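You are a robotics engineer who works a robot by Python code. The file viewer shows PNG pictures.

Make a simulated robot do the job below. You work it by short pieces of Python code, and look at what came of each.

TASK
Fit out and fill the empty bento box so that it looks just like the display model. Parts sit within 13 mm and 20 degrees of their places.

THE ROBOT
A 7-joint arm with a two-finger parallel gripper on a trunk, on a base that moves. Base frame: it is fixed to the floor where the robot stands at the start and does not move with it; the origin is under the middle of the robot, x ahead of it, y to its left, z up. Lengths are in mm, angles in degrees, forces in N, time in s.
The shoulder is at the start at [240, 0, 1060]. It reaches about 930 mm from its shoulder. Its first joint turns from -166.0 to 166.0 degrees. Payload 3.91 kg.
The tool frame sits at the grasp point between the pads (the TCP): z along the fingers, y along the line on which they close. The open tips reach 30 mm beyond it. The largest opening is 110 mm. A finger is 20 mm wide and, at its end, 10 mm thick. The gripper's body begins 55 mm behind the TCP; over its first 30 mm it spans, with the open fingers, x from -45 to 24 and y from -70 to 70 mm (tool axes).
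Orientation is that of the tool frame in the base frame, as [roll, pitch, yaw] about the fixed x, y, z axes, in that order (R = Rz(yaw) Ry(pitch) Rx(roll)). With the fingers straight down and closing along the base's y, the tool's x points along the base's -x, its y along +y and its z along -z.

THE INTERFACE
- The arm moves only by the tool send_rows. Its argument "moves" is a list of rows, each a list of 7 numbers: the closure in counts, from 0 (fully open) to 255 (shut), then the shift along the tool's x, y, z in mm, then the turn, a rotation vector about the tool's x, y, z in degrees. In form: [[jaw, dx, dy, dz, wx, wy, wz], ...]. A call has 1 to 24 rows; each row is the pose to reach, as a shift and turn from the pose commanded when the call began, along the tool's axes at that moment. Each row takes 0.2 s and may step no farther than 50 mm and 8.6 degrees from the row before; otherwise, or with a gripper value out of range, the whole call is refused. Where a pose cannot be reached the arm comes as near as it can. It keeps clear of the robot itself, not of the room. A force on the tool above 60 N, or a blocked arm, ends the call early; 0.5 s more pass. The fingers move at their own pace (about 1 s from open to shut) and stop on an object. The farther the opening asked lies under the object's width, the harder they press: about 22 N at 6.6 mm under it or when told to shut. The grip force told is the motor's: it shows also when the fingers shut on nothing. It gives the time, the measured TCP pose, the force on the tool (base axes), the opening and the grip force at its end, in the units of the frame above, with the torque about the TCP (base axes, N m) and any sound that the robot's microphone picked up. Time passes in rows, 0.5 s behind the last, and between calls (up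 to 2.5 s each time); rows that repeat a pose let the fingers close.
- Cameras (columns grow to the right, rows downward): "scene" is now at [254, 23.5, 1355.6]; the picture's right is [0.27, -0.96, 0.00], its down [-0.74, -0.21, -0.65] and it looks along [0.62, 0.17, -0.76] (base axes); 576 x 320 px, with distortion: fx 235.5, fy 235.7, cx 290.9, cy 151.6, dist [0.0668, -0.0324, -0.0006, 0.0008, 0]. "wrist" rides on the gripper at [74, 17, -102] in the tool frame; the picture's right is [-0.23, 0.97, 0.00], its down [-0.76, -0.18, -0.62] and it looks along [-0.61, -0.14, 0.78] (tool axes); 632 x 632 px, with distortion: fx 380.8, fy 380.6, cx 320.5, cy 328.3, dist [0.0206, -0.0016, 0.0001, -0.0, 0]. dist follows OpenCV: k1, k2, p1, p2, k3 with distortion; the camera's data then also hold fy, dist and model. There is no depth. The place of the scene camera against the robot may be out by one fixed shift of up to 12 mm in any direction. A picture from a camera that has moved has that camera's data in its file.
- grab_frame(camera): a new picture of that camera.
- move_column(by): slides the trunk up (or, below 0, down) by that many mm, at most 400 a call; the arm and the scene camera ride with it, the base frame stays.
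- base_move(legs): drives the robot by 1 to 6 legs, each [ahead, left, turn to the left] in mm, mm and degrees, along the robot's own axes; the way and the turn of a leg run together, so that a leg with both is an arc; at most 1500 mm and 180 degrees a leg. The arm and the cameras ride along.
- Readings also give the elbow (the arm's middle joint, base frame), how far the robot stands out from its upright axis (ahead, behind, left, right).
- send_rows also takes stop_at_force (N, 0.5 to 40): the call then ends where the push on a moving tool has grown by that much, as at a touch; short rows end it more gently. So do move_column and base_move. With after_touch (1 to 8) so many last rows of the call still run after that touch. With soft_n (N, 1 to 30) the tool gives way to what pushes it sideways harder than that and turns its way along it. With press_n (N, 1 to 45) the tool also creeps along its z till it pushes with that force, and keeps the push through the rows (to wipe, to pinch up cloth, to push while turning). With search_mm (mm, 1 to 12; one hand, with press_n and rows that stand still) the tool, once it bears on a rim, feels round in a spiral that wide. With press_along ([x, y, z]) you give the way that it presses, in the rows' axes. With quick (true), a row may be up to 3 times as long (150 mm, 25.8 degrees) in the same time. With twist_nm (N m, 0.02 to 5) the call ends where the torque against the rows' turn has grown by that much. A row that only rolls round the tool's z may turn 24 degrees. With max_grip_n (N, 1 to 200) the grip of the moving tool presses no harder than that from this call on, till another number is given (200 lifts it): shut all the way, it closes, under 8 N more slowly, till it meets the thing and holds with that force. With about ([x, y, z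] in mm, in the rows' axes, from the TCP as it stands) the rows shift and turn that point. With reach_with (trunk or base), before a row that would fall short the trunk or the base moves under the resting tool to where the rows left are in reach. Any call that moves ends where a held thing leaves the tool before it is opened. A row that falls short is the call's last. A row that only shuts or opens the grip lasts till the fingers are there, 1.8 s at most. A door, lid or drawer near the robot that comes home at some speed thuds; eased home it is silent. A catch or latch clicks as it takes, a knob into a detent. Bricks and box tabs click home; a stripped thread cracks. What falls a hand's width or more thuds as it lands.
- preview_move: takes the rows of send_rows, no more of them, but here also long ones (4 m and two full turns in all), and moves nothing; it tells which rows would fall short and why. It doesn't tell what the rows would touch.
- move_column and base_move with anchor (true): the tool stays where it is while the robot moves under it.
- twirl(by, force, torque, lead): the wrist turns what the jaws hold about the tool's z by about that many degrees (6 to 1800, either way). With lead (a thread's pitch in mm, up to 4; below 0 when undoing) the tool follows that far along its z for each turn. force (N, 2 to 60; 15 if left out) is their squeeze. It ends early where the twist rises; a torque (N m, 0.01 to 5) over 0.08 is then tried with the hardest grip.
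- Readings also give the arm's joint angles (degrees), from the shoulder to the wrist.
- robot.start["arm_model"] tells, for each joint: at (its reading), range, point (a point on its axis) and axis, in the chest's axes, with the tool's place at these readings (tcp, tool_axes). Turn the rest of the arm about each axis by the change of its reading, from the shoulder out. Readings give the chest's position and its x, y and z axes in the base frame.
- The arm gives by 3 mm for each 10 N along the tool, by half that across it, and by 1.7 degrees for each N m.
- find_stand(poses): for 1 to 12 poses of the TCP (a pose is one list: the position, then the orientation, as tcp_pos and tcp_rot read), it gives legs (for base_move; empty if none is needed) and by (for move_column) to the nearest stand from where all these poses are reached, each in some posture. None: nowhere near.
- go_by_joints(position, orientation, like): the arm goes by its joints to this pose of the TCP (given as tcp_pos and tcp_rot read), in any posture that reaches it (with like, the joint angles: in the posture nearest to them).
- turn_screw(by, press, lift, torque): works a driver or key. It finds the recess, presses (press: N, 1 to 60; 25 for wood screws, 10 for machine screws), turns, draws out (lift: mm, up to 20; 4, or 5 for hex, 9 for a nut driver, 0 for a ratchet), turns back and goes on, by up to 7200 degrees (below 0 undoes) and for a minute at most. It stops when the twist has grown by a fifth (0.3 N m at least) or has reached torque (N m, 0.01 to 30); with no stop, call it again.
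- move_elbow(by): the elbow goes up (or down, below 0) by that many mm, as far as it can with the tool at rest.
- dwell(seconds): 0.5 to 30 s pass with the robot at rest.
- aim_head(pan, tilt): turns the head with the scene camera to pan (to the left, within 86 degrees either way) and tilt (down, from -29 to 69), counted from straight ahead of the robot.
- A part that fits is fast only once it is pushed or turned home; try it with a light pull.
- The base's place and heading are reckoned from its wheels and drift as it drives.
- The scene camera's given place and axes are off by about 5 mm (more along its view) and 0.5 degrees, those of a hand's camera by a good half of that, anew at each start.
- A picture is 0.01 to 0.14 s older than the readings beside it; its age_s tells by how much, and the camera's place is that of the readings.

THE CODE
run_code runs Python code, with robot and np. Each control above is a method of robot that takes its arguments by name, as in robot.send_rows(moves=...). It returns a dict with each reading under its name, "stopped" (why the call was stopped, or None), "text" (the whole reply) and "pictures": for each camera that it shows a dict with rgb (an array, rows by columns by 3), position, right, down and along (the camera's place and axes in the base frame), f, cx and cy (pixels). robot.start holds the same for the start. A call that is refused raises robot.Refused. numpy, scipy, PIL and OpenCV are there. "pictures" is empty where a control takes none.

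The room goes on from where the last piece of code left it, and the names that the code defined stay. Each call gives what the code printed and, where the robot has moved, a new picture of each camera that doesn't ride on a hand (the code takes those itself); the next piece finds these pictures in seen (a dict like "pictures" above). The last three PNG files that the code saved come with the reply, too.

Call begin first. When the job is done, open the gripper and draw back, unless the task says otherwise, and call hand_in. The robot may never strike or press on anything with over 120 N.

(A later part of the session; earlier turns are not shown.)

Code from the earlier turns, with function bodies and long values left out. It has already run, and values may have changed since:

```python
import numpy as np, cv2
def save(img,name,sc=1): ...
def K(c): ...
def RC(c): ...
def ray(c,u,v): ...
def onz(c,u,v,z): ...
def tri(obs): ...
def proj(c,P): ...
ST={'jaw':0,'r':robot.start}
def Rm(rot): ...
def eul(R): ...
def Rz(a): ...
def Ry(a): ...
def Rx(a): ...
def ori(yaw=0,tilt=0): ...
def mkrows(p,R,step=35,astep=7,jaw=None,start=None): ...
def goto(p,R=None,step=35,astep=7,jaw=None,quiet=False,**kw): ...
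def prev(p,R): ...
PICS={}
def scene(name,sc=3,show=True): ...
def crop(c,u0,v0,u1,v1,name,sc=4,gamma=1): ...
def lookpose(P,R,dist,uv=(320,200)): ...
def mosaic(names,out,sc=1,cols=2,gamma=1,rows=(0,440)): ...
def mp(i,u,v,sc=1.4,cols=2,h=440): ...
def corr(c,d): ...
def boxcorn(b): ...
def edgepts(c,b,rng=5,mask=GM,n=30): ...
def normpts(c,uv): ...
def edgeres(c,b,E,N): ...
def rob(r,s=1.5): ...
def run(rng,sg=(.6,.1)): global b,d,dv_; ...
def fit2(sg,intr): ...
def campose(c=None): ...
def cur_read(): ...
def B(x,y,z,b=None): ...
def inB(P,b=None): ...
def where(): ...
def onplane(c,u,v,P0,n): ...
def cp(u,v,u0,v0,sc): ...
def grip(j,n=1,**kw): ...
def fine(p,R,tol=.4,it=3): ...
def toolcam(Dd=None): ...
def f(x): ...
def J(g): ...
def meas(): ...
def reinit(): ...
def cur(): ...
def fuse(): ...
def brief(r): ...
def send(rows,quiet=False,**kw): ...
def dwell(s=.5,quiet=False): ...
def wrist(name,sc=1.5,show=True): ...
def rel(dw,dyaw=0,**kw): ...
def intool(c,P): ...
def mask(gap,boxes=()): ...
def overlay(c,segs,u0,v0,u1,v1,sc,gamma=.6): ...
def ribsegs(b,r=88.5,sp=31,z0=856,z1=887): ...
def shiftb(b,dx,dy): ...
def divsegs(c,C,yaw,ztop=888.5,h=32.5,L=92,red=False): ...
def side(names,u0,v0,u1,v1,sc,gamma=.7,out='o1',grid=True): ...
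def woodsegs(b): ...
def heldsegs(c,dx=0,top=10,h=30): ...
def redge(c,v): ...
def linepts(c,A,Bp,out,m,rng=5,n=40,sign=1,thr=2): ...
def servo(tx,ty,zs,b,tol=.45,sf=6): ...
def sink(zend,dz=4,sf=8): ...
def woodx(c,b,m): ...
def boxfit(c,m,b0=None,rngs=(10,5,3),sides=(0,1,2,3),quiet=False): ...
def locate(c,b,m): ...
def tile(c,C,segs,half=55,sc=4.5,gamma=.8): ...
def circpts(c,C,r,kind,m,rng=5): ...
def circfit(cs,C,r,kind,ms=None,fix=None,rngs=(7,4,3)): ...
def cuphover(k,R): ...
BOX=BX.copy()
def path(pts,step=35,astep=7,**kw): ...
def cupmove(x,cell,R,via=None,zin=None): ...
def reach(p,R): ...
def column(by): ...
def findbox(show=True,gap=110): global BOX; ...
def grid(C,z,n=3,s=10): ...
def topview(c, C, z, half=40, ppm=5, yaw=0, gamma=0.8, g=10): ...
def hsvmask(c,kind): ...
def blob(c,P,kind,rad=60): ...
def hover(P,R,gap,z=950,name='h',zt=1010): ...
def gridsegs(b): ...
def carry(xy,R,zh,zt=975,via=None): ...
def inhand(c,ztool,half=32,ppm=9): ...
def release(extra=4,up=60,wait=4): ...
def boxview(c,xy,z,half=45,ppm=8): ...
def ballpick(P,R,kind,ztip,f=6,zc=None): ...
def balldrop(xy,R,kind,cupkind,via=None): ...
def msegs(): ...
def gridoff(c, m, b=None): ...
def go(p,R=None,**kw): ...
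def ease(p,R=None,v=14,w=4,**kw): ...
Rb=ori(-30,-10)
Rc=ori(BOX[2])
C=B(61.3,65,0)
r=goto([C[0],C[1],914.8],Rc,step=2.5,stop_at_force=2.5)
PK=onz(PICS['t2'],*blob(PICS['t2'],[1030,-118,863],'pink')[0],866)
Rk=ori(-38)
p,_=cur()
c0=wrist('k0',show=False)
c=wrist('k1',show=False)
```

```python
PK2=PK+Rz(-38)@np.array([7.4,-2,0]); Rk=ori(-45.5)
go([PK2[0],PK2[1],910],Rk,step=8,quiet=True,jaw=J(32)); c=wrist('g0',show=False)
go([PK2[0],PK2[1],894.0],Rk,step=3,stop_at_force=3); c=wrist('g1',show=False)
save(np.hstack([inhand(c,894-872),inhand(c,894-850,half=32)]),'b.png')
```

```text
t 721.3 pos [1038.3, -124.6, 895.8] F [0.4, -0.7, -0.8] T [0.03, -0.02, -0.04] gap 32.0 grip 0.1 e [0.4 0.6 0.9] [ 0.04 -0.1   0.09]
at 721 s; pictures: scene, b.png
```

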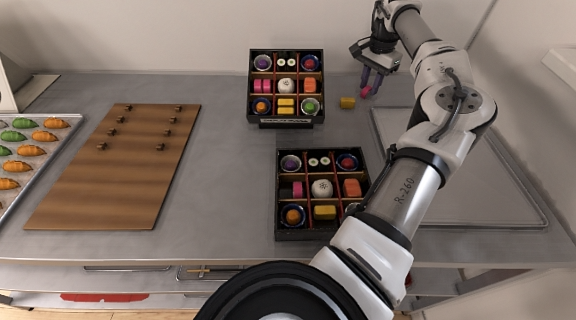

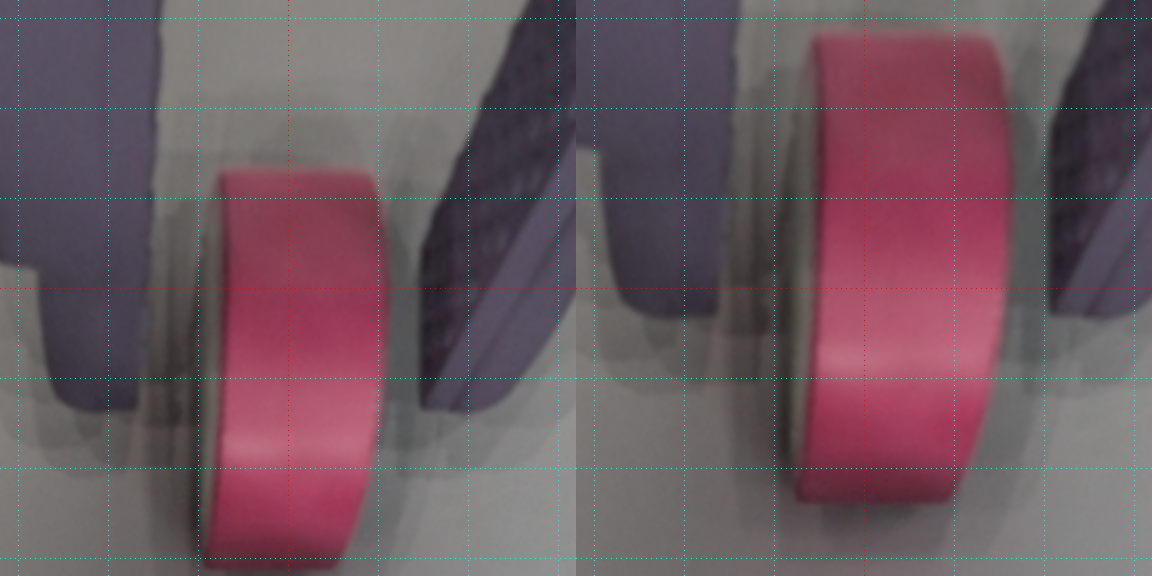

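```python
rel(Rz(-45.5)@np.array([-1.0,-1.3,-0.8]),step=3)
r=grip(255,3,max_grip_n=8); wrist('g1',show=False); r=rel([0,0,8],step=3); wrist('g2',show=False); dwell(2); wrist('g3',show=False)
side(['g1','g2','g3'],210,170,410,370,3,.8); print(cur()[0])
```

```text
t 721.8 pos [1036.2, -123.4, 894.9] F [1.2, 0.5, -0.1] T [0.0, -0.01, 0.0] gap 32.0 grip 0.0 e [0.5 1.1 1.6] [ 0.   -0.17  0.07]
t 723.7 pos [1036.2, -123.4, 894.8] F [-0.5, 0.9, -0.7] T [0.05, -0.02, 0.01] gap 17.5 grip 6.1 e [0.5 1.1 1.6] [ 0.   -0.17  0.07]
    ['mean force: [0.13, -0.16, -0.15]']
t 724.6 pos [1036.3, -124.5, 901.6] F [0.9, -0.2, -0.4] T [0.01, -0.04, -0.03] gap 17.5 grip 6.3 e [-0.2  0.8  0.3] [ 0.03 -0.05  0.01]
t 726.6 pos [1036.3, -124.5, 901.5] F [-0.5, 0.9, -0.5] T [0.0, 0.0, 0.0] gap 17.5 grip 6.9 e [-0.2  0.8  0.3] [ 0.03 -0.05  0.01]
    ['mean force: [0.18, 0.02, -0.19]']
[1036.63604389 -125.22128891  901.44114389]
at 727 s; pictures: scene, o1.png
```

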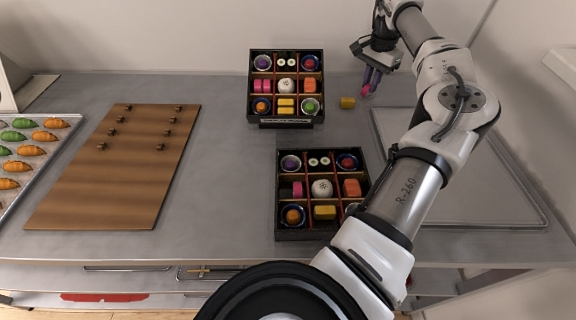

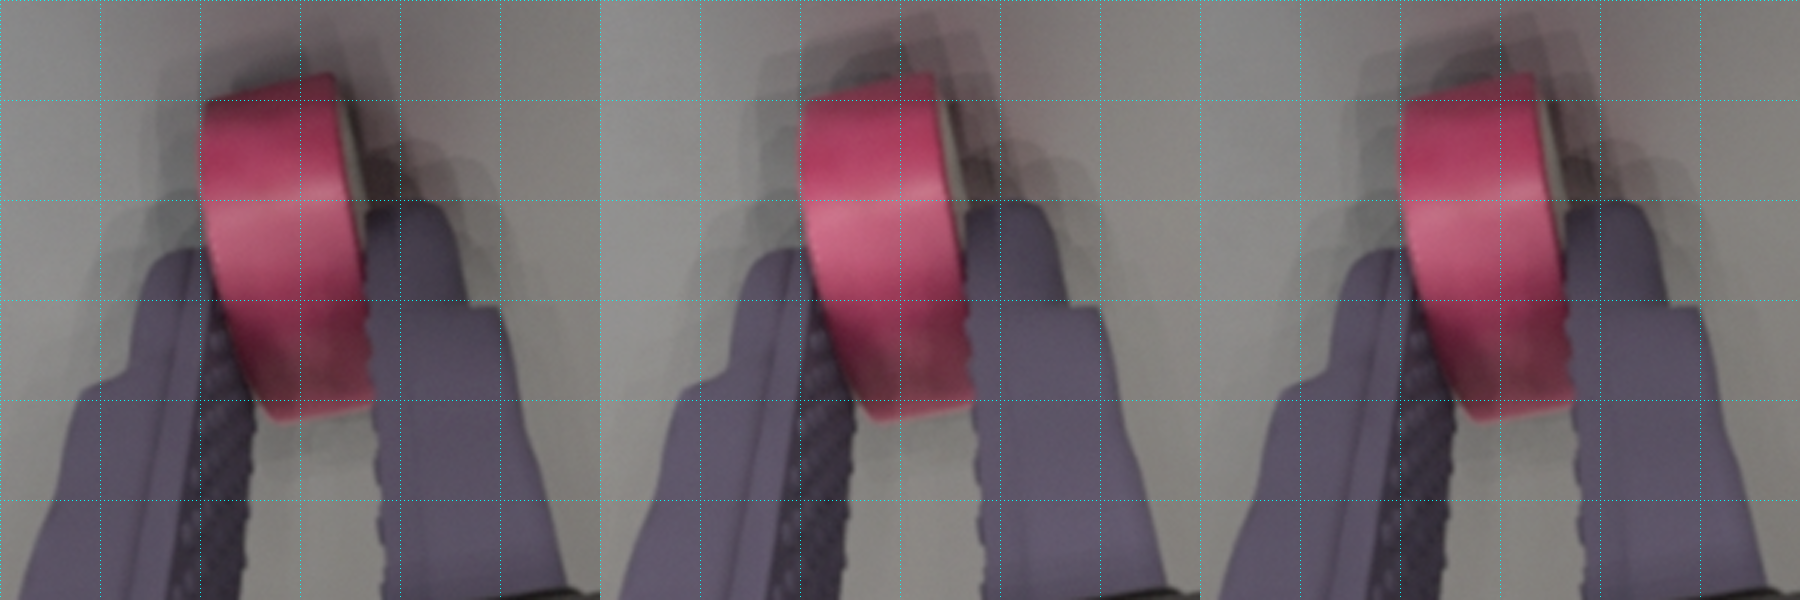

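```python
Rc=ori(BOX[2]); C=B(0,72.5,0)
print(reach([C[0],C[1],955],Rc),reach([C[0],C[1],909],Rc))
ease([1025,-135,928],Rk,v=8)
ease([830,-140,935],ori(-25))
ease([770,-100,958],ori(-15),v=12)
assert reach([C[0],C[1],955],Rc)
r=ease([C[0],C[1],955],Rc,v=12,quiet=False); print(r['joint angles']); c=wrist('pl',show=False)
mk=mask(18,[((-24,24),(-10,10),(20,46))]); print(gridoff(c,mk)); print(reach([C[0],C[1],909],Rc))
save(overlay(c,gridsegs(BOX),130,40,500,400,3,.7),'o2.png'); save(boxview(c,(0,70),879,half=35,ppm=9),'b.png')
```

```text
True True
t 737.3 pos [649.2, 70.3, 954.6] F [0.3, 0.2, -0.1] T [-0.01, -0.02, 0.02] gap 17.5 grip 5.9 e [-0.4  0.9 -0.3] [-0.13 -0.13 -0.31]
[76.5, 107.4, -64.3, 140.4, -59.5, 92.0, -112.9]
{'x': [(np.float64(1.2), 51), (np.float64(1.5), 33)], 'y': [(np.float64(1.4), 52), (np.float64(1.1), 35)]}
True
at 737 s; pictures: scene, o2.png, b.png
```

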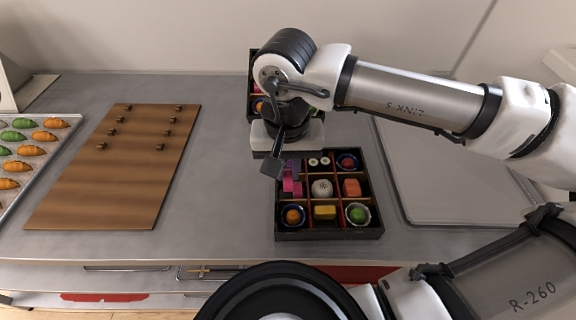

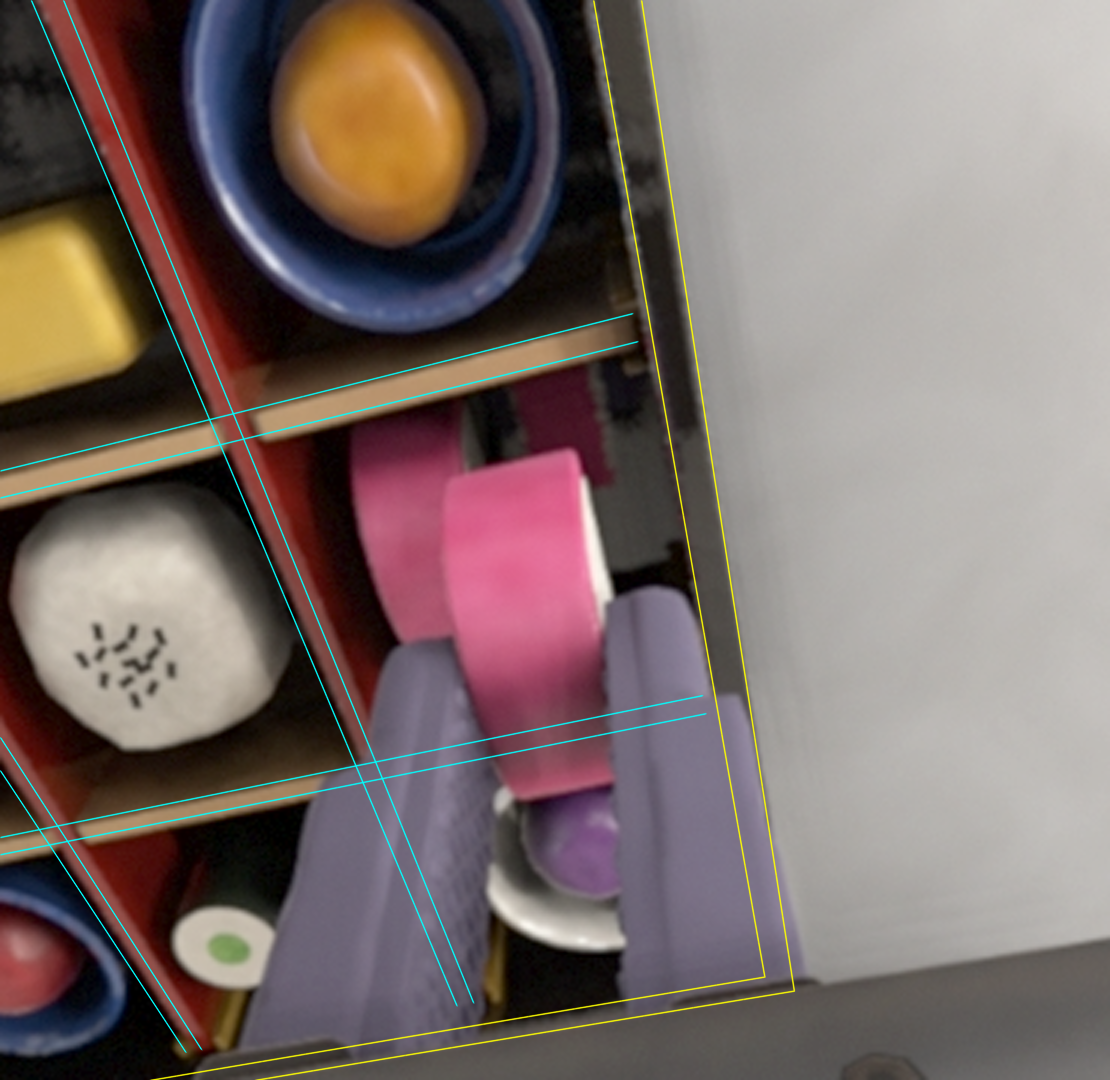

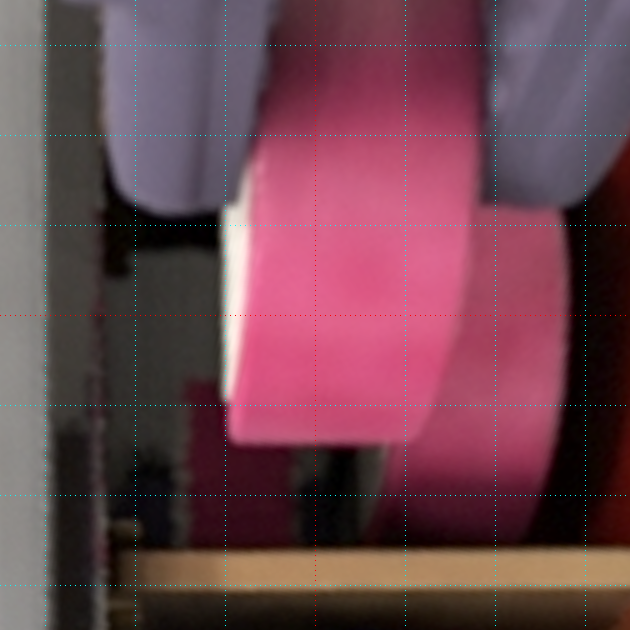

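```python
C=B(1.0,72.0,0)
ease([C[0],C[1],934],Rc,v=7); r=go([C[0],C[1],923.5],Rc,step=2.5,stop_at_force=2.5); c=wrist('pl',show=False)
print(gridoff(c,mk), inB(r['tcp_pos']))
save(np.hstack([boxview(c,(0,72),892,half=35,ppm=9),boxview(c,(0,72),879,half=35,ppm=9)]),'b.png')
```

```text
t 740.0 pos [651.6, 67.8, 924.0] F [0.1, -0.1, -0.6] T [0.01, -0.01, -0.01] gap 17.5 grip 6.8 e [ 0.6 -0.   0.6] [-0.05 -0.07  0.21]
{'x': [(np.float64(0.3), 44), (np.float64(-0.3), 33)], 'y': [(np.float64(2.5), 36), (np.float64(1.9), 32)]} [  2.35492543  71.24139802 924.        ]
at 740 s; pictures: scene, b.png
```

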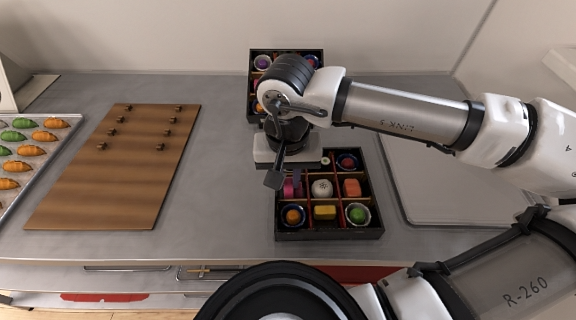

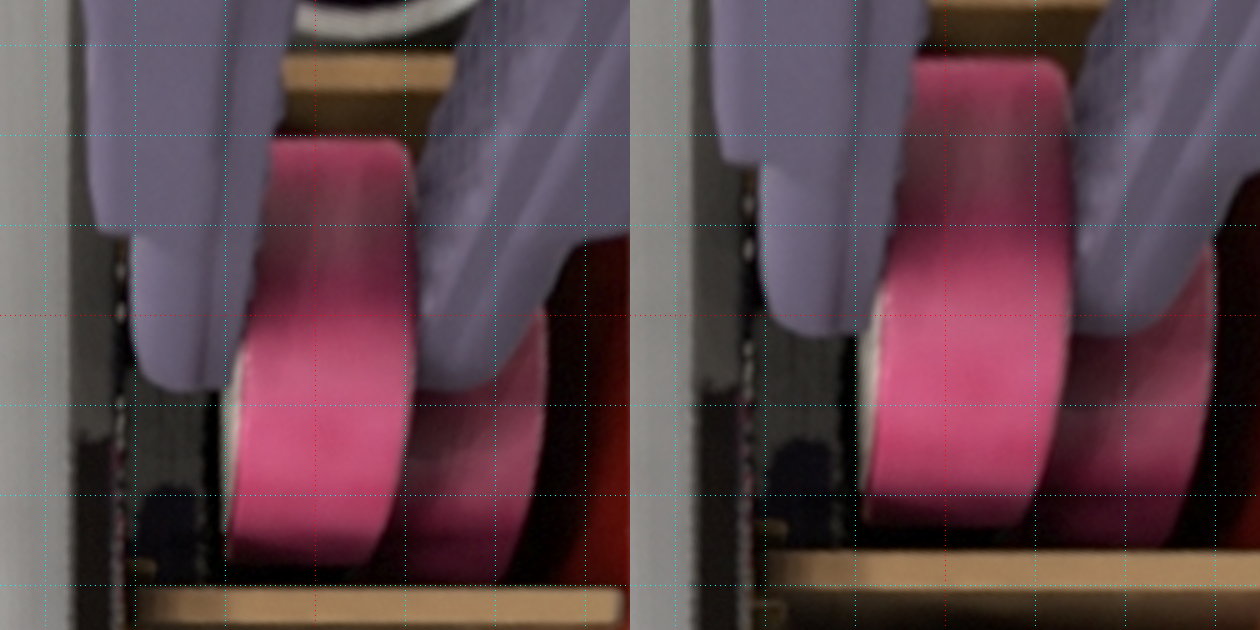

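```python
C=B(1.0,71.0,0)
go([C[0],C[1],922],Rc,step=2,quiet=True)
r=goto([C[0],C[1],910.3],Rc,step=2,stop_at_force=2.5); c=wrist('pl2',show=False)
print(gridoff(c,mk), inB(r['tcp_pos']))
save(np.hstack([boxview(c,(0,72),892,half=35,ppm=9),boxview(c,(0,72),879,half=35,ppm=9)]),'b.png')
```

```text
t 742.1 pos [649.5, 66.8, 915.9] F [0.8, -0.1, 0.6] T [-0.01, 0.04, 0.01] gap 17.5 grip 6.7 e [-0.8  0.1 -0.5] [-0.03 -0.13  0.23]
    ["stopped in row 6: the force on the tool changed by as much as was asked; the commanded pose now lies on the row's line, as far along as the tool got"]
{'x': [(np.float64(0.9), 35), (np.float64(0.8), 33)], 'y': [(np.float64(2.1), 31), (np.float64(2.0), 33)]} [  0.12312842  70.58635444 915.9       ]
at 742 s; pictures: scene, b.png
```

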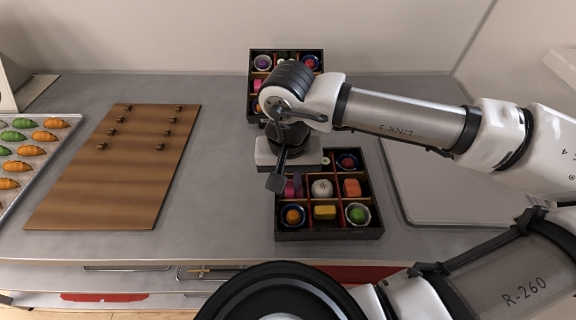

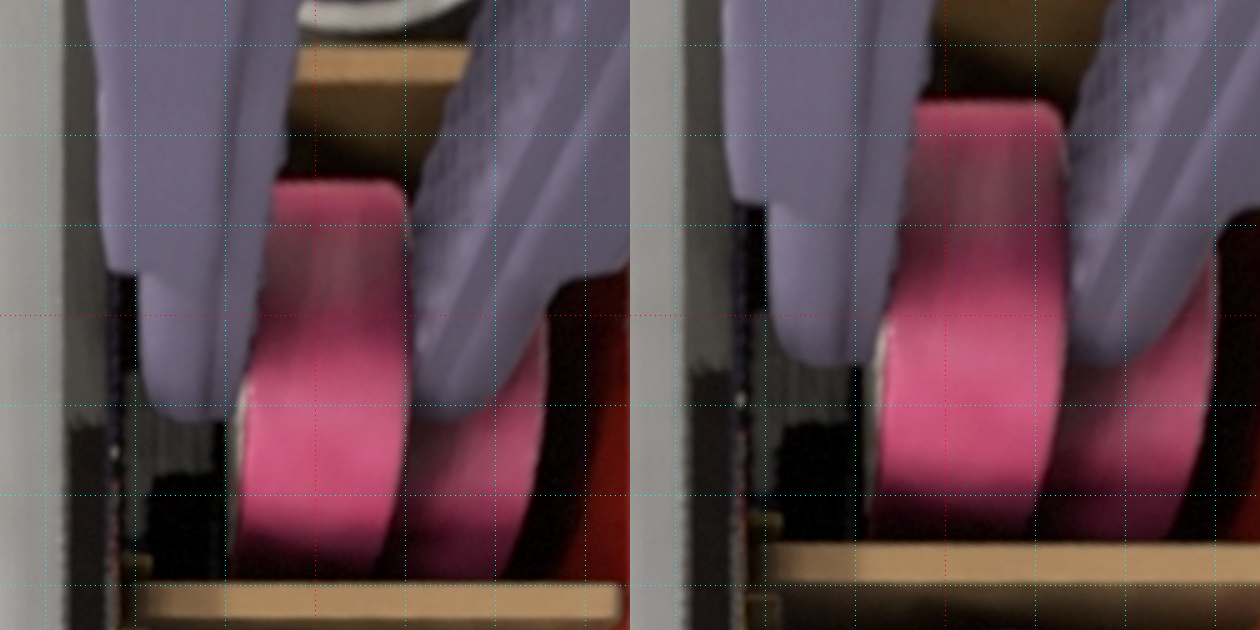

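```python
r=goto([C[0],C[1],910.6],Rc,step=1.5,stop_at_force=3.5); c=wrist('pl2',show=False); r2=dwell(1)
print(gridoff(c,mk), inB(r['tcp_pos']))
save(np.hstack([boxview(c,(0,72),892,half=35,ppm=9),boxview(c,(0,72),879,half=35,ppm=9)]),'b.png')
```

```text
t 743.1 pos [649.5, 66.8, 915.9] F [-0.8, -0.1, 1.0] T [-0.02, 0.04, -0.02] gap 17.5 grip 6.6 e [-0.8  0.1 -0.5] [-0.03 -0.13  0.23]
    ["stopped in row 2: the force on the tool changed by as much as was asked; the commanded pose now lies on the row's line, as far along as the tool got"]
t 744.1 pos [651.0, 67.0, 914.9] F [1.3, 0.1, -0.2] T [0.0, 0.0, 0.01] gap 17.5 grip 6.7 e [-0.8  0.1 -0.5] [-0.03 -0.13  0.23]
    ['mean force: [0.03, 0.06, 0.37]']
{'x': [(np.float64(0.9), 35), (np.float64(0.9), 33)], 'y': [(np.float64(2.1), 31), (np.float64(2.0), 32)]} [  0.12312842  70.58635444 915.9       ]
at 744 s; pictures: scene, b.png
```

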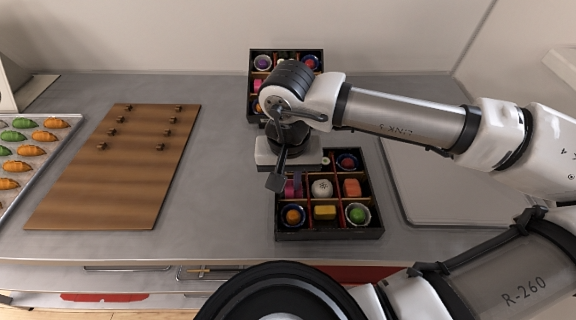

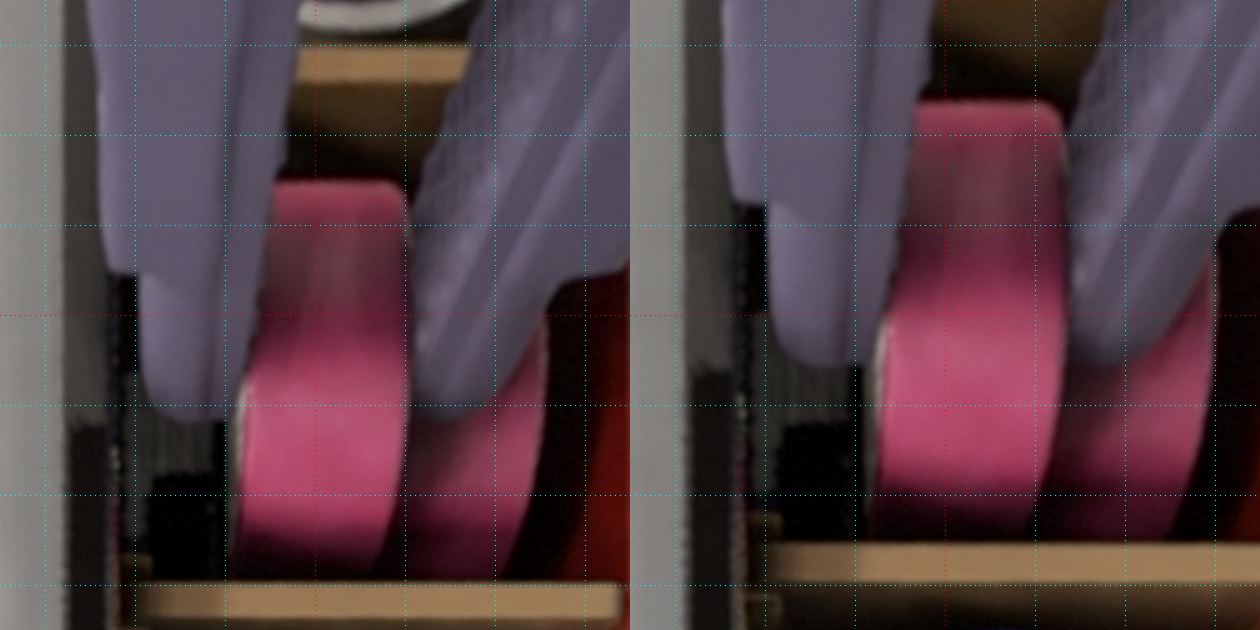

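```python
print(ST['r']['joint angles'], cur()[0])
for i in range(2):
    r=send([[255,0,0,0.8,0,0,0]]*5); wrist('q%d'%i,show=False)
    f=np.array(r.get('mean force',r['force'])); 
    if np.linalg.norm(f)>2.5: break
side(['pl','pl2','q%d'%i],230,140,430,400,3,.7)
```

```text
[76.2, 105.0, -70.8, 143.1, -65.9, 89.2, -112.5] [650.2625158   67.35152898 916.54694611]
t 745.1 pos [650.9, 67.0, 914.9] F [-0.4, -0.7, 2.5] T [-0.04, 0.02, 0.0] gap 17.5 grip 6.2 e [ 0.3 -0.  -0.2] [-0.09 -0.13  0.18]
    ['mean force: [-0.41, 0.0, 2.61]']
at 745 s; pictures: scene, o1.png
```

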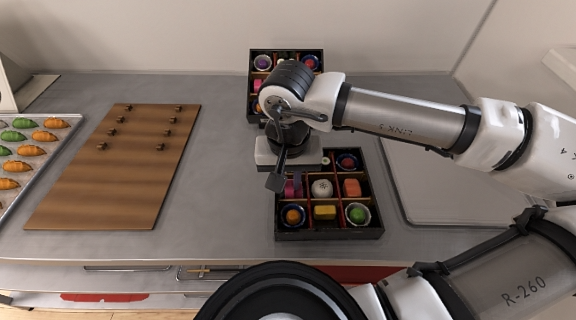

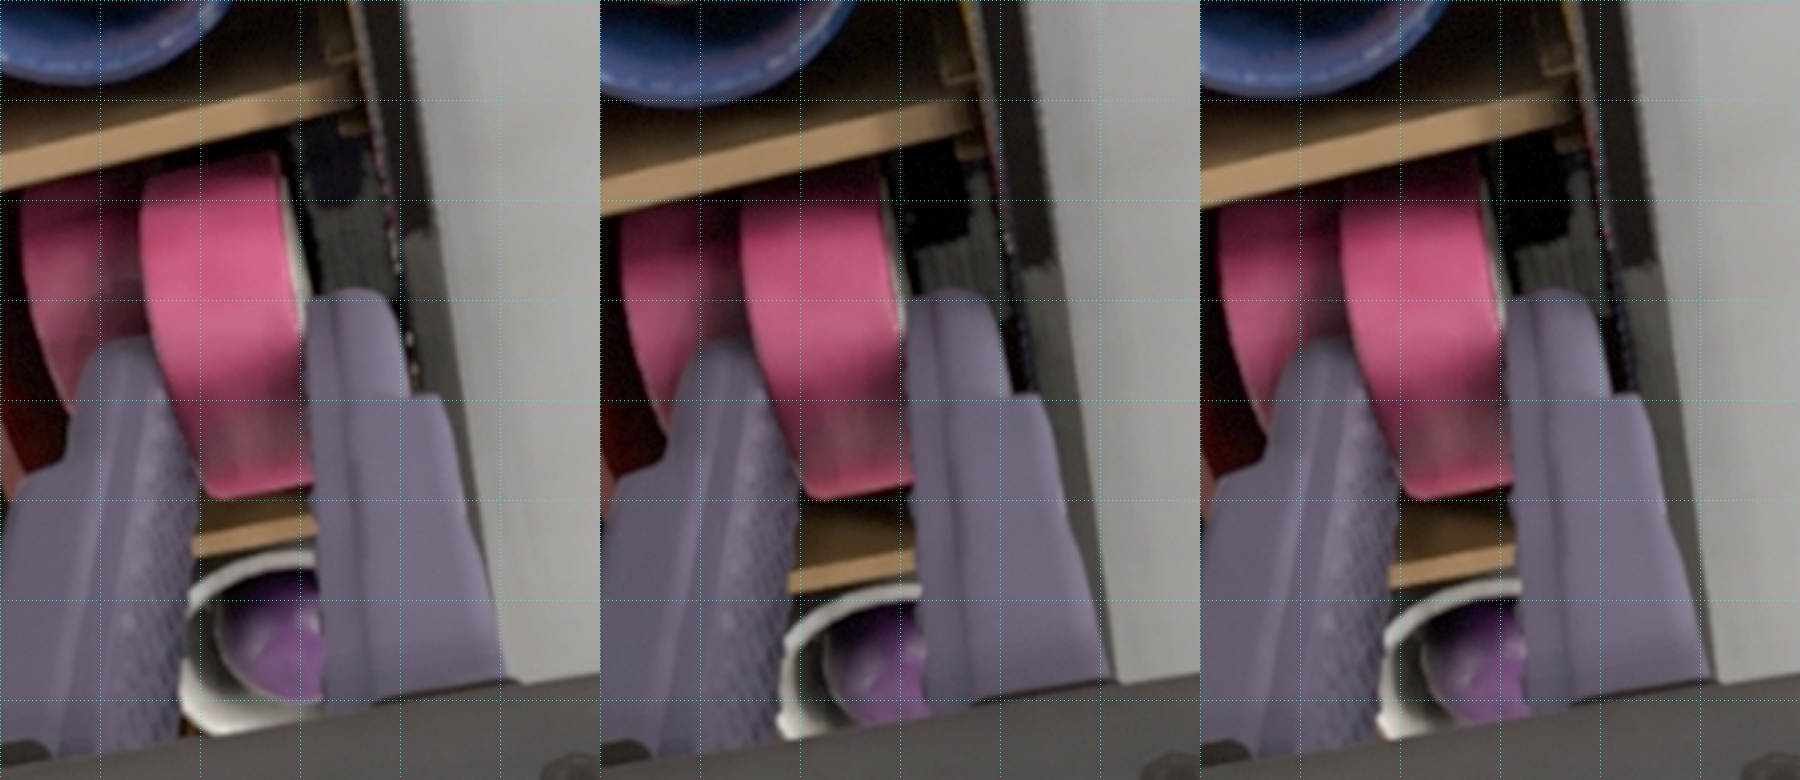

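```python
r=rel(Rz(BOX[2])@np.array([0,0.9,1.6]),step=1); dwell(0.6)
c=release(3.6,wait=5); save(c['rgb'],'a.png',1.4); save(boxview(c,(0,62),883,half=40,ppm=9),'b.png')
```

```text
t 745.8 pos [648.8, 68.4, 916.6] F [0.6, 0.3, -1.1] T [0.0, 0.02, -0.02] gap 17.5 grip 6.4 e [-1.6 -0.2  0. ] [ 0.03 -0.12  0.2 ]
t 746.4 pos [648.9, 68.3, 916.5] F [0.0, -0.3, 0.2] T [-0.01, -0.01, 0.03] gap 17.5 grip 6.0 e [-1.6 -0.2  0. ] [ 0.03 -0.12  0.2 ]
    ['mean force: [0.13, -0.03, -0.4]']
t 749.7 pos [650.1, 69.2, 976.9] F [0.3, -0.3, 0.0] T [0.01, 0.0, 0.0] gap 21.4 grip 0.0 e [ 0.3  1.1 -0.8] [-0.02 -0.04  0.22]
at 750 s; pictures: scene, a.png, b.png
```

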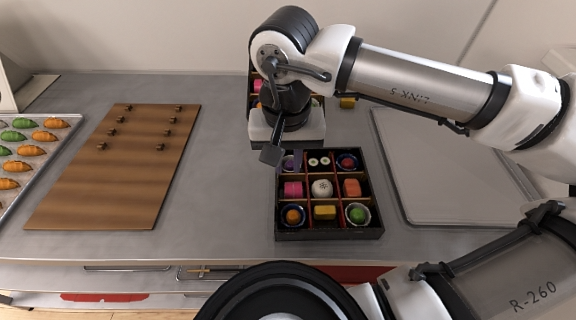

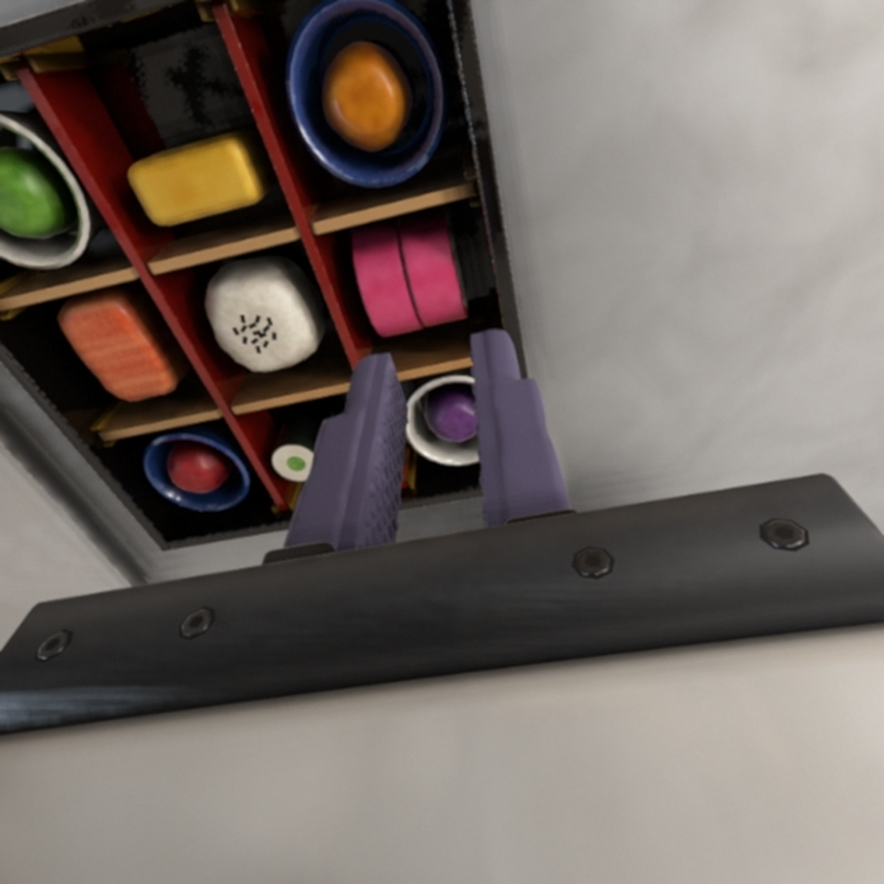

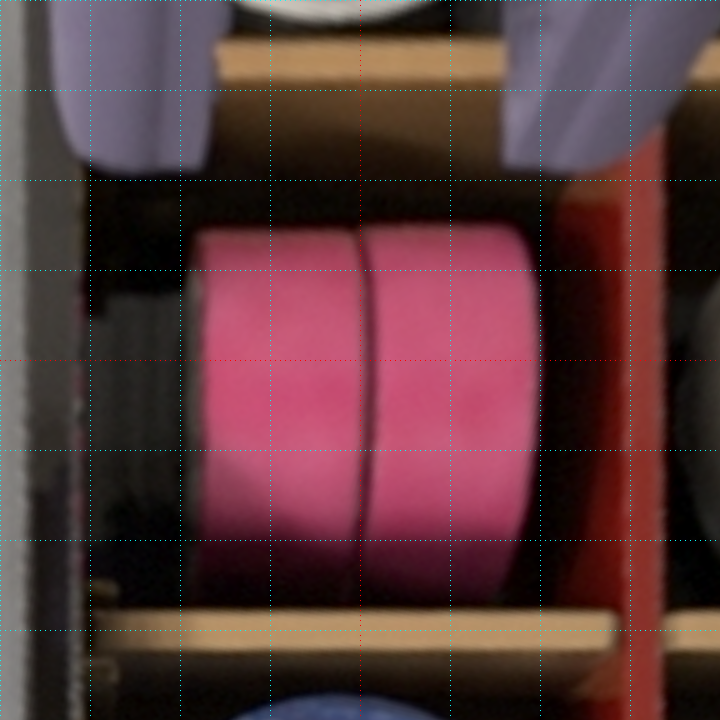

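```python
p,_=cur(); go([p[0]+20,p[1],1060],quiet=True); go([720,0,1060],ori(0),quiet=True)
r=robot.base_move(legs=[[-65,10,0]]); ST['r']=r; reinit(); print(r['stopped'],r['robot x, y, heading'])
bx=BOX.copy(); findbox(); print(bx.round(2)); print(gridoff(PICS['fb'],mask(110)))
save(boxview(PICS['fb'],(-55,0),882.5,half=45,ppm=8),'b.png')
```

```text
None [82.1, 1.8, 7.3]
box [660.65  -3.53   9.37 891.51] rms 0.09 n [50  0 31  0] TCP in box [   4.89    1.11 1074.47]
[0.29088528 0.58490402]
   wood [-0.14  0.19] zrim 891.5 TCP in box [   4.43    1.11 1074.47] yaw err -0.26
[661.11  -3.45   9.37  99.47  99.37 891.7 ]
[660.55  -2.92   9.11  99.47  99.37 891.7 ]
{'x': [(np.float64(-0.1), 57), (np.float64(0.2), 56)], 'y': [(np.float64(0.0), 60), (np.float64(1.0), 55)]}
at 755 s; pictures: scene, o2.png, b.png
```

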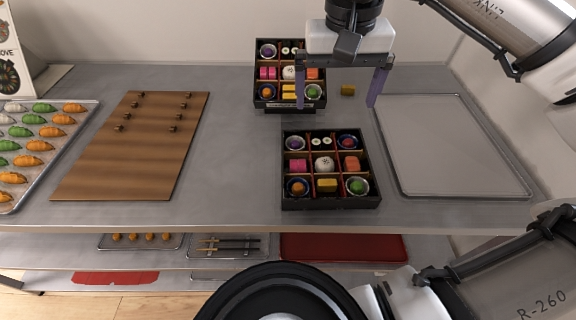

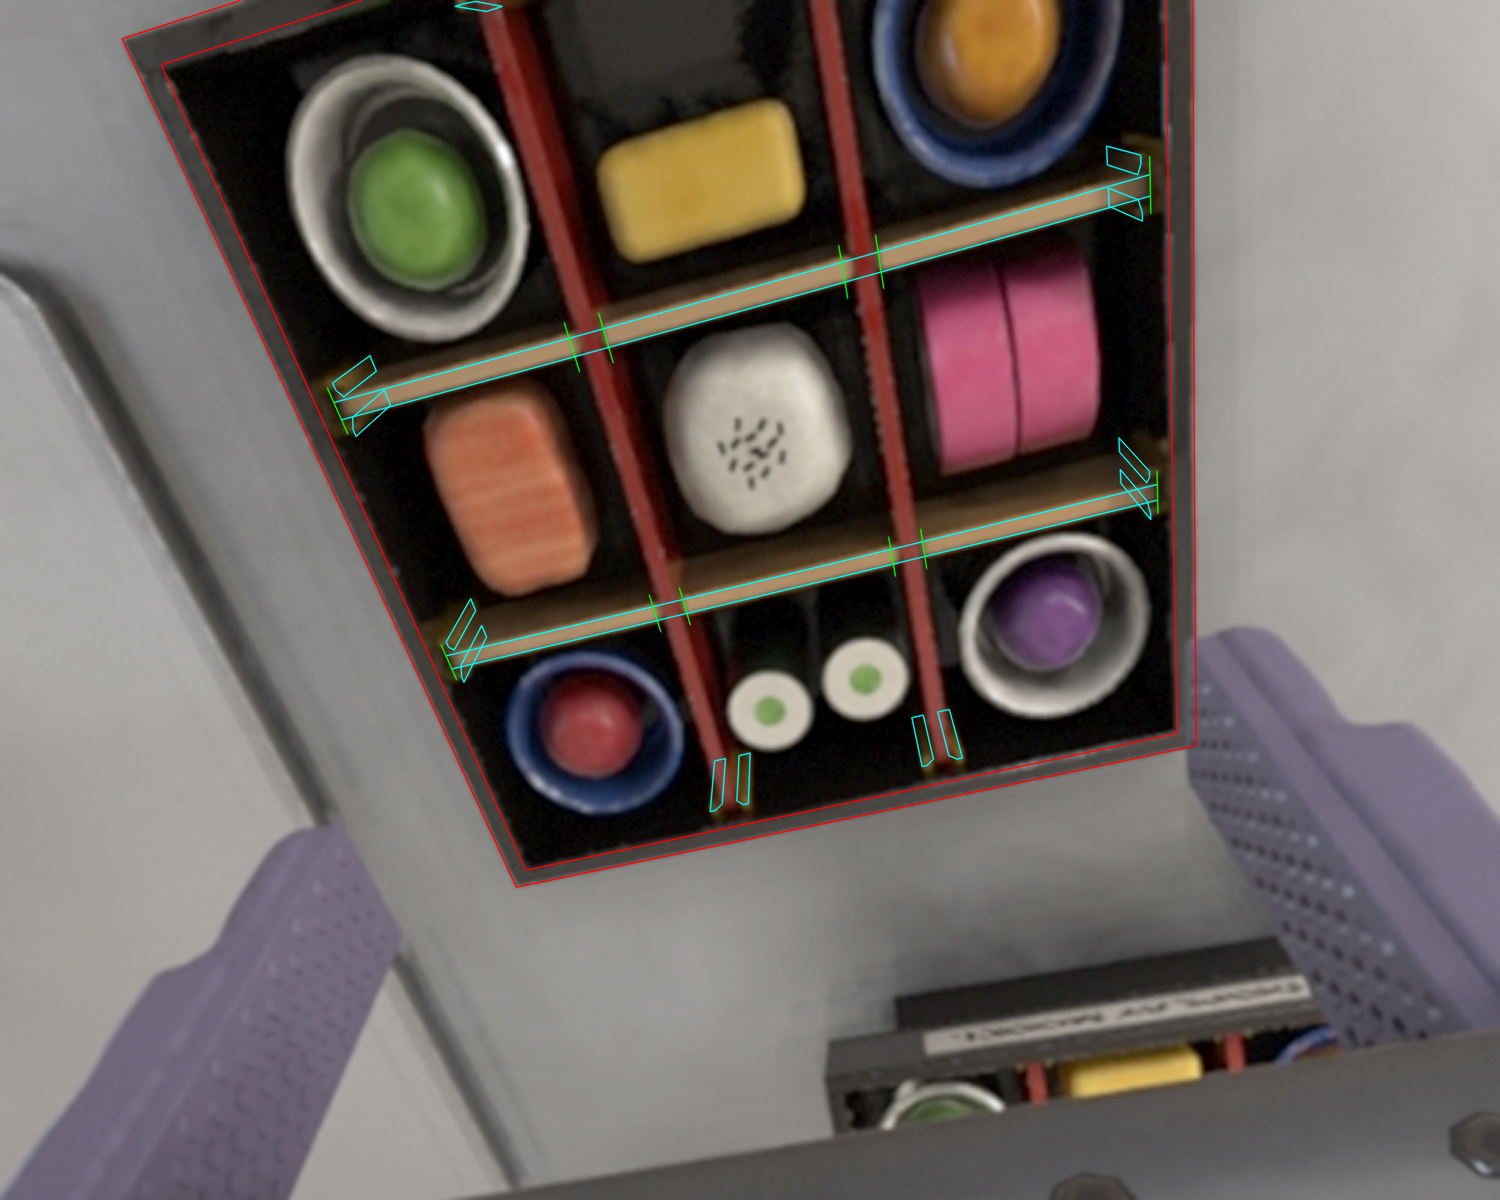

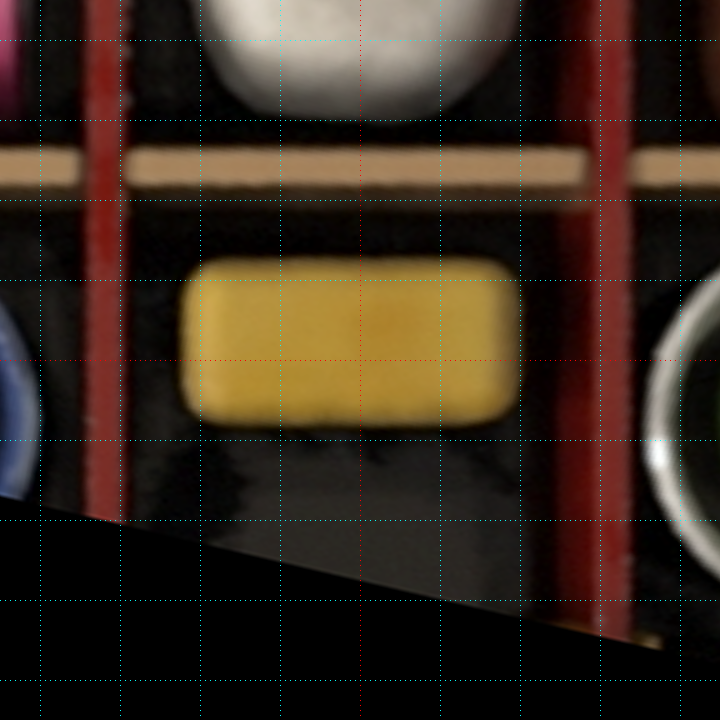

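```python
Rt=ori(-87,10); T2=np.array([969.8,-59.5,866]); tc=T2-Rt@np.array([0,0,21.]); P1=tc-Rt@np.array([0,0,70.])
assert reach([880,-100,1010],Rt); go([880,-100,1010],Rt,jaw=J(40),quiet=True)
assert reach(P1,Rt) and reach(tc,Rt)
go(P1+[0,-10,25],Rt,quiet=True); go(P1,Rt,step=10,stop_at_force=4); c=wrist('t1',show=False)
save(c['rgb'],'a.png',1.2); save(topview(c,T2,875,half=40,ppm=8,yaw=3),'b.png')
```

```text
t 761.6 pos [971.8, -76.2, 953.9] F [-0.5, 0.1, -0.1] T [0.02, -0.03, 0.03] gap 40.0 grip 0.0 e [ 0.9 -0.8 -1.1] [ 0.08 -0.07  0.02]
at 762 s; pictures: scene, a.png, b.png
```

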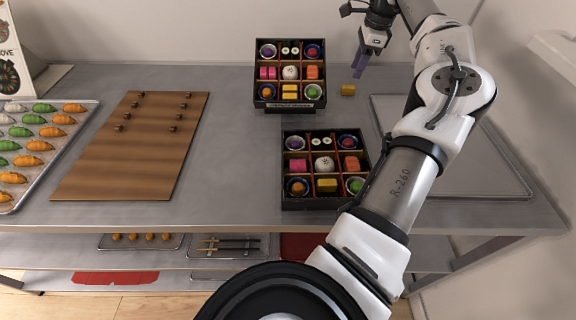

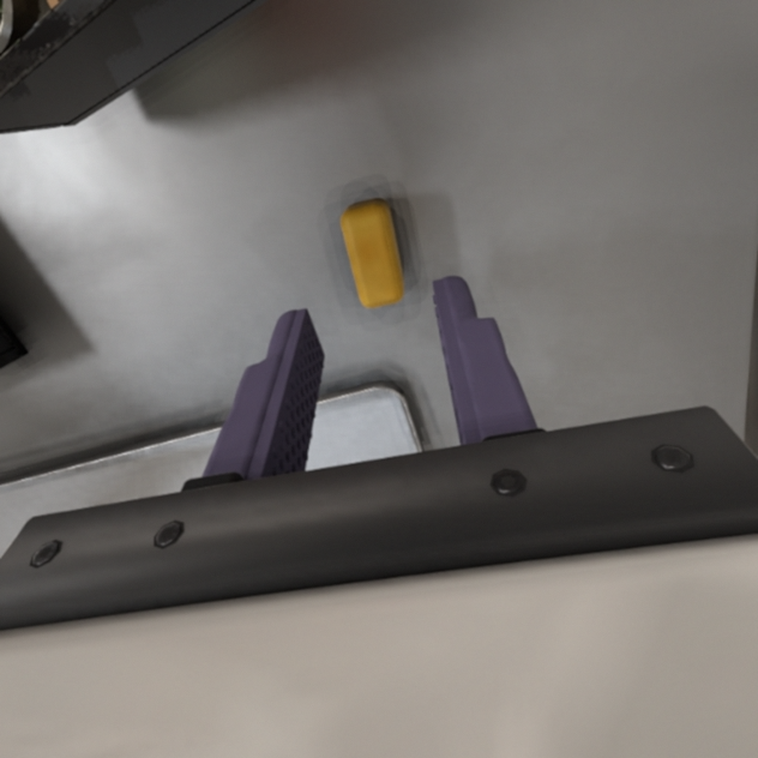

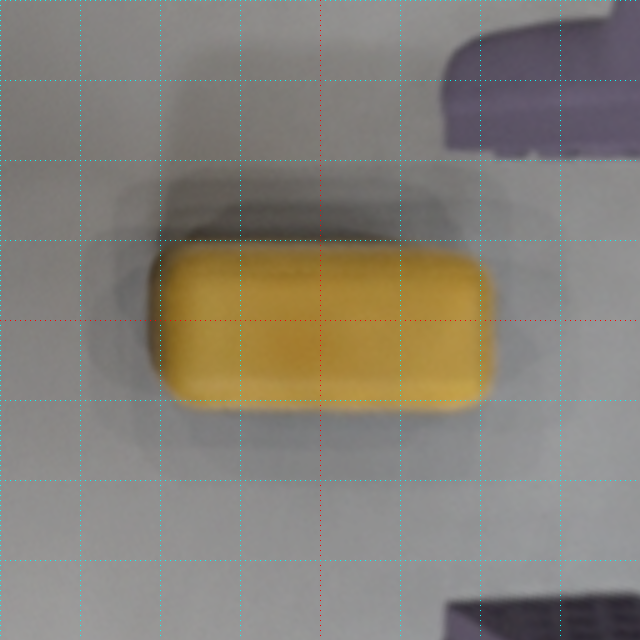

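```python
T2=np.array([968.6,-60.2,866]); tc=T2-Rt@np.array([0,0,20.5])
go(tc-Rt@np.array([0,0,40.]),Rt,step=10,quiet=True)
r=go(tc,Rt,step=4,stop_at_force=3.5); wrist('g1',show=False)
r=grip(255,3,max_grip_n=8); ease(tc+[0,0,5],Rt,v=2); wrist('g2',show=False)
S2=np.array([850,-72,866.]); ts=S2-Rt@np.array([0,0,20.5]); assert reach(ts,Rt)
ease(ts+[0,0,5],Rt,v=12,quiet=False); wrist('g3',show=False)
r=goto(ts+[0,0,-1],Rt,step=1.5,stop_at_force=2.5)
c=release(10,up=80); side(['g1','g2','g3'],210,170,410,370,3,.8); save(topview(c,S2,875,half=40,ppm=8,yaw=3),'b.png')
```

```text
t 765.4 pos [968.7, -64.3, 887.5] F [-0.1, -0.3, -0.4] T [0.01, 0.02, 0.02] gap 40.0 grip 0.1 e [-0.4 -1.3  1. ] [ 0.12 -0.09 -0.03]
t 767.9 pos [968.7, -64.2, 887.4] F [0.0, -0.2, 0.2] T [0.0, 0.0, -0.02] gap 19.4 grip 7.3 e [-0.4 -1.3  1. ] [ 0.12 -0.09 -0.03]
    ['mean force: [0.09, -0.21, 0.01]']
t 771.7 pos [850.7, -75.9, 892.1] F [0.2, -0.4, -0.5] T [-0.01, 0.03, 0.01] gap 19.4 grip 6.6 e [ 0.5 -0.4  1. ] [-0.07  0.21 -0.07]
t 773.3 pos [849.9, -75.8, 886.4] F [0.7, -0.3, 0.0] T [0.0, -0.01, -0.02] gap 19.4 grip 6.8 e [ 0.5 -0.4  1. ] [-0.07  0.21 -0.07]
    ["stopped in row 5: the force on the tool changed by as much as was asked; the commanded pose now lies on the row's line, as far along as the tool got"]
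t 776.8 pos [851.6, -88.0, 966.0] F [-0.8, -0.3, -0.3] T [-0.01, -0.02, 0.02] gap 29.6 grip 0.1 e [0.4 0.8 1.4] [-0.09  0.12 -0.09]
at 777 s; pictures: scene, o1.png, b.png
```

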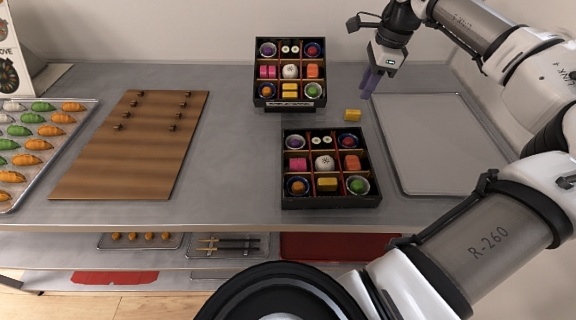

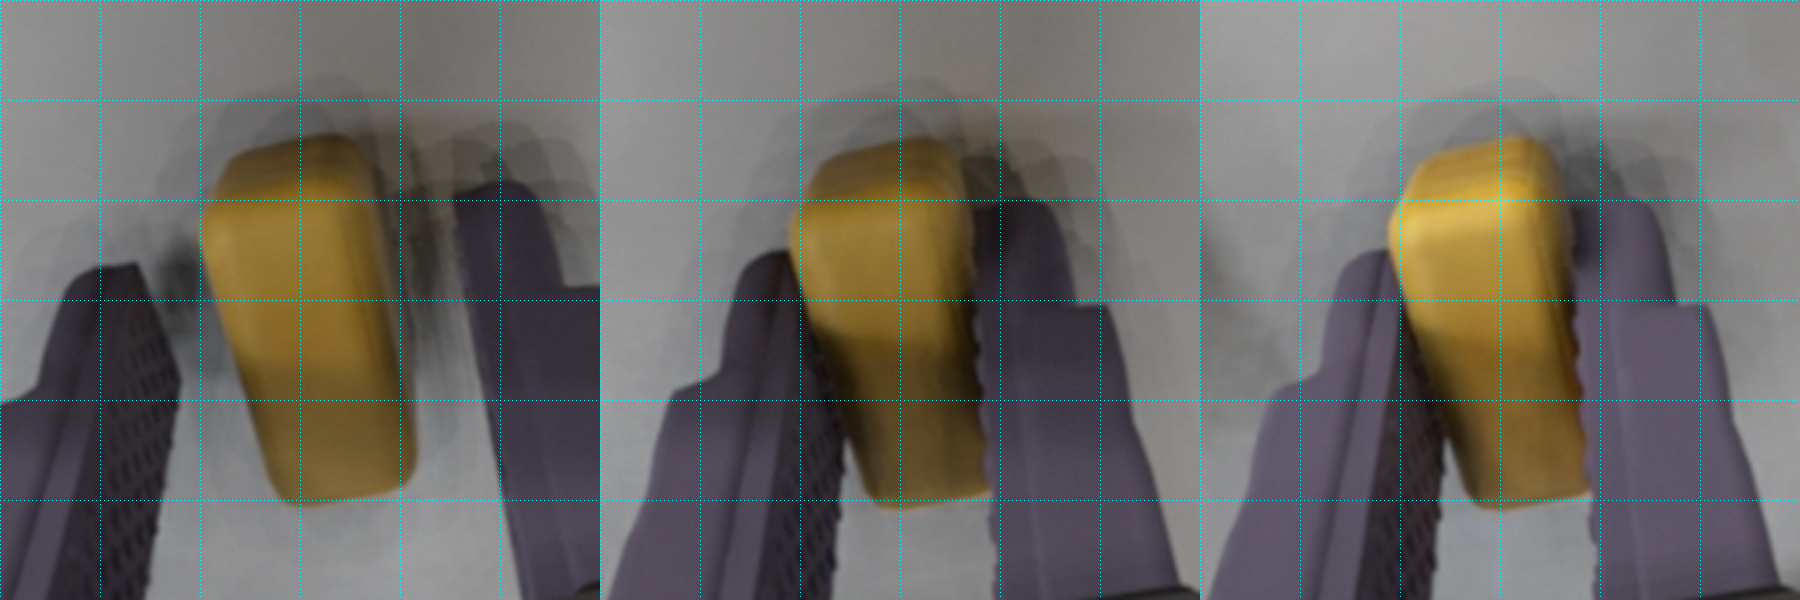

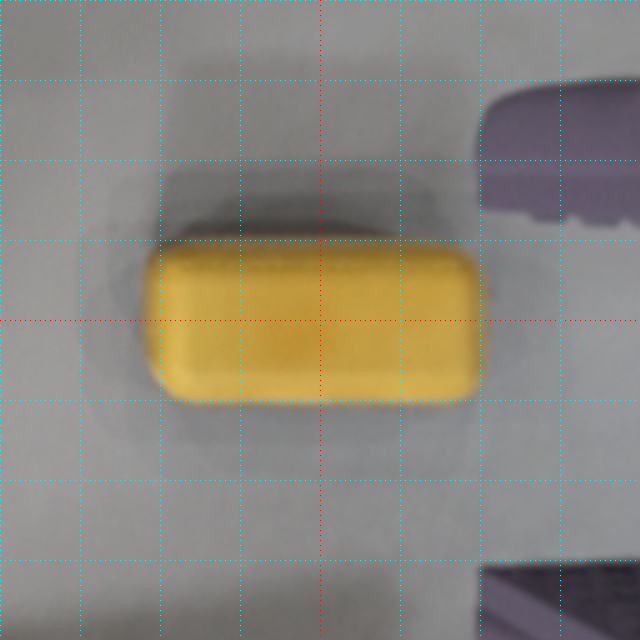

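```python
Rl=ori(-177); S2=np.array([849.8,-71.5,0])
go([845,-90,990],ori(-110),quiet=True,jaw=J(58)); assert reach([S2[0],S2[1],980],Rl)
go([S2[0],S2[1],980],Rl,quiet=True); c0=wrist('l0',show=False)
go([S2[0],S2[1],915],Rl,step=10); c=wrist('l1',show=False)
def boxsegs(C,yaw,dx,dy,z0,z1,col=(0,255,0)):
    out=[]
    for z in (z0,z1):
        out.append((np.array([[sx*dx,sy*dy,0] for sx,sy in ((1,1),(1,-1),(-1,-1),(-1,1),(1,1))])@Rz(yaw).T+[C[0],C[1],z],col))
    return out
sg=boxsegs(S2,3,10,21,850,876)
save(np.hstack([overlay(c0,sg,220,100,420,330,4,.8),overlay(c,sg,220,100,420,330,4,.8)]),'a.png')
```

```text
t 782.1 pos [849.7, -70.3, 914.4] F [-0.1, -0.1, -1.2] T [0.01, 0.02, -0.01] gap 57.6 grip 0.1 e [-0.4  0.6 -0.7] [0.13 0.17 0.03]
at 782 s; pictures: scene, a.png
```

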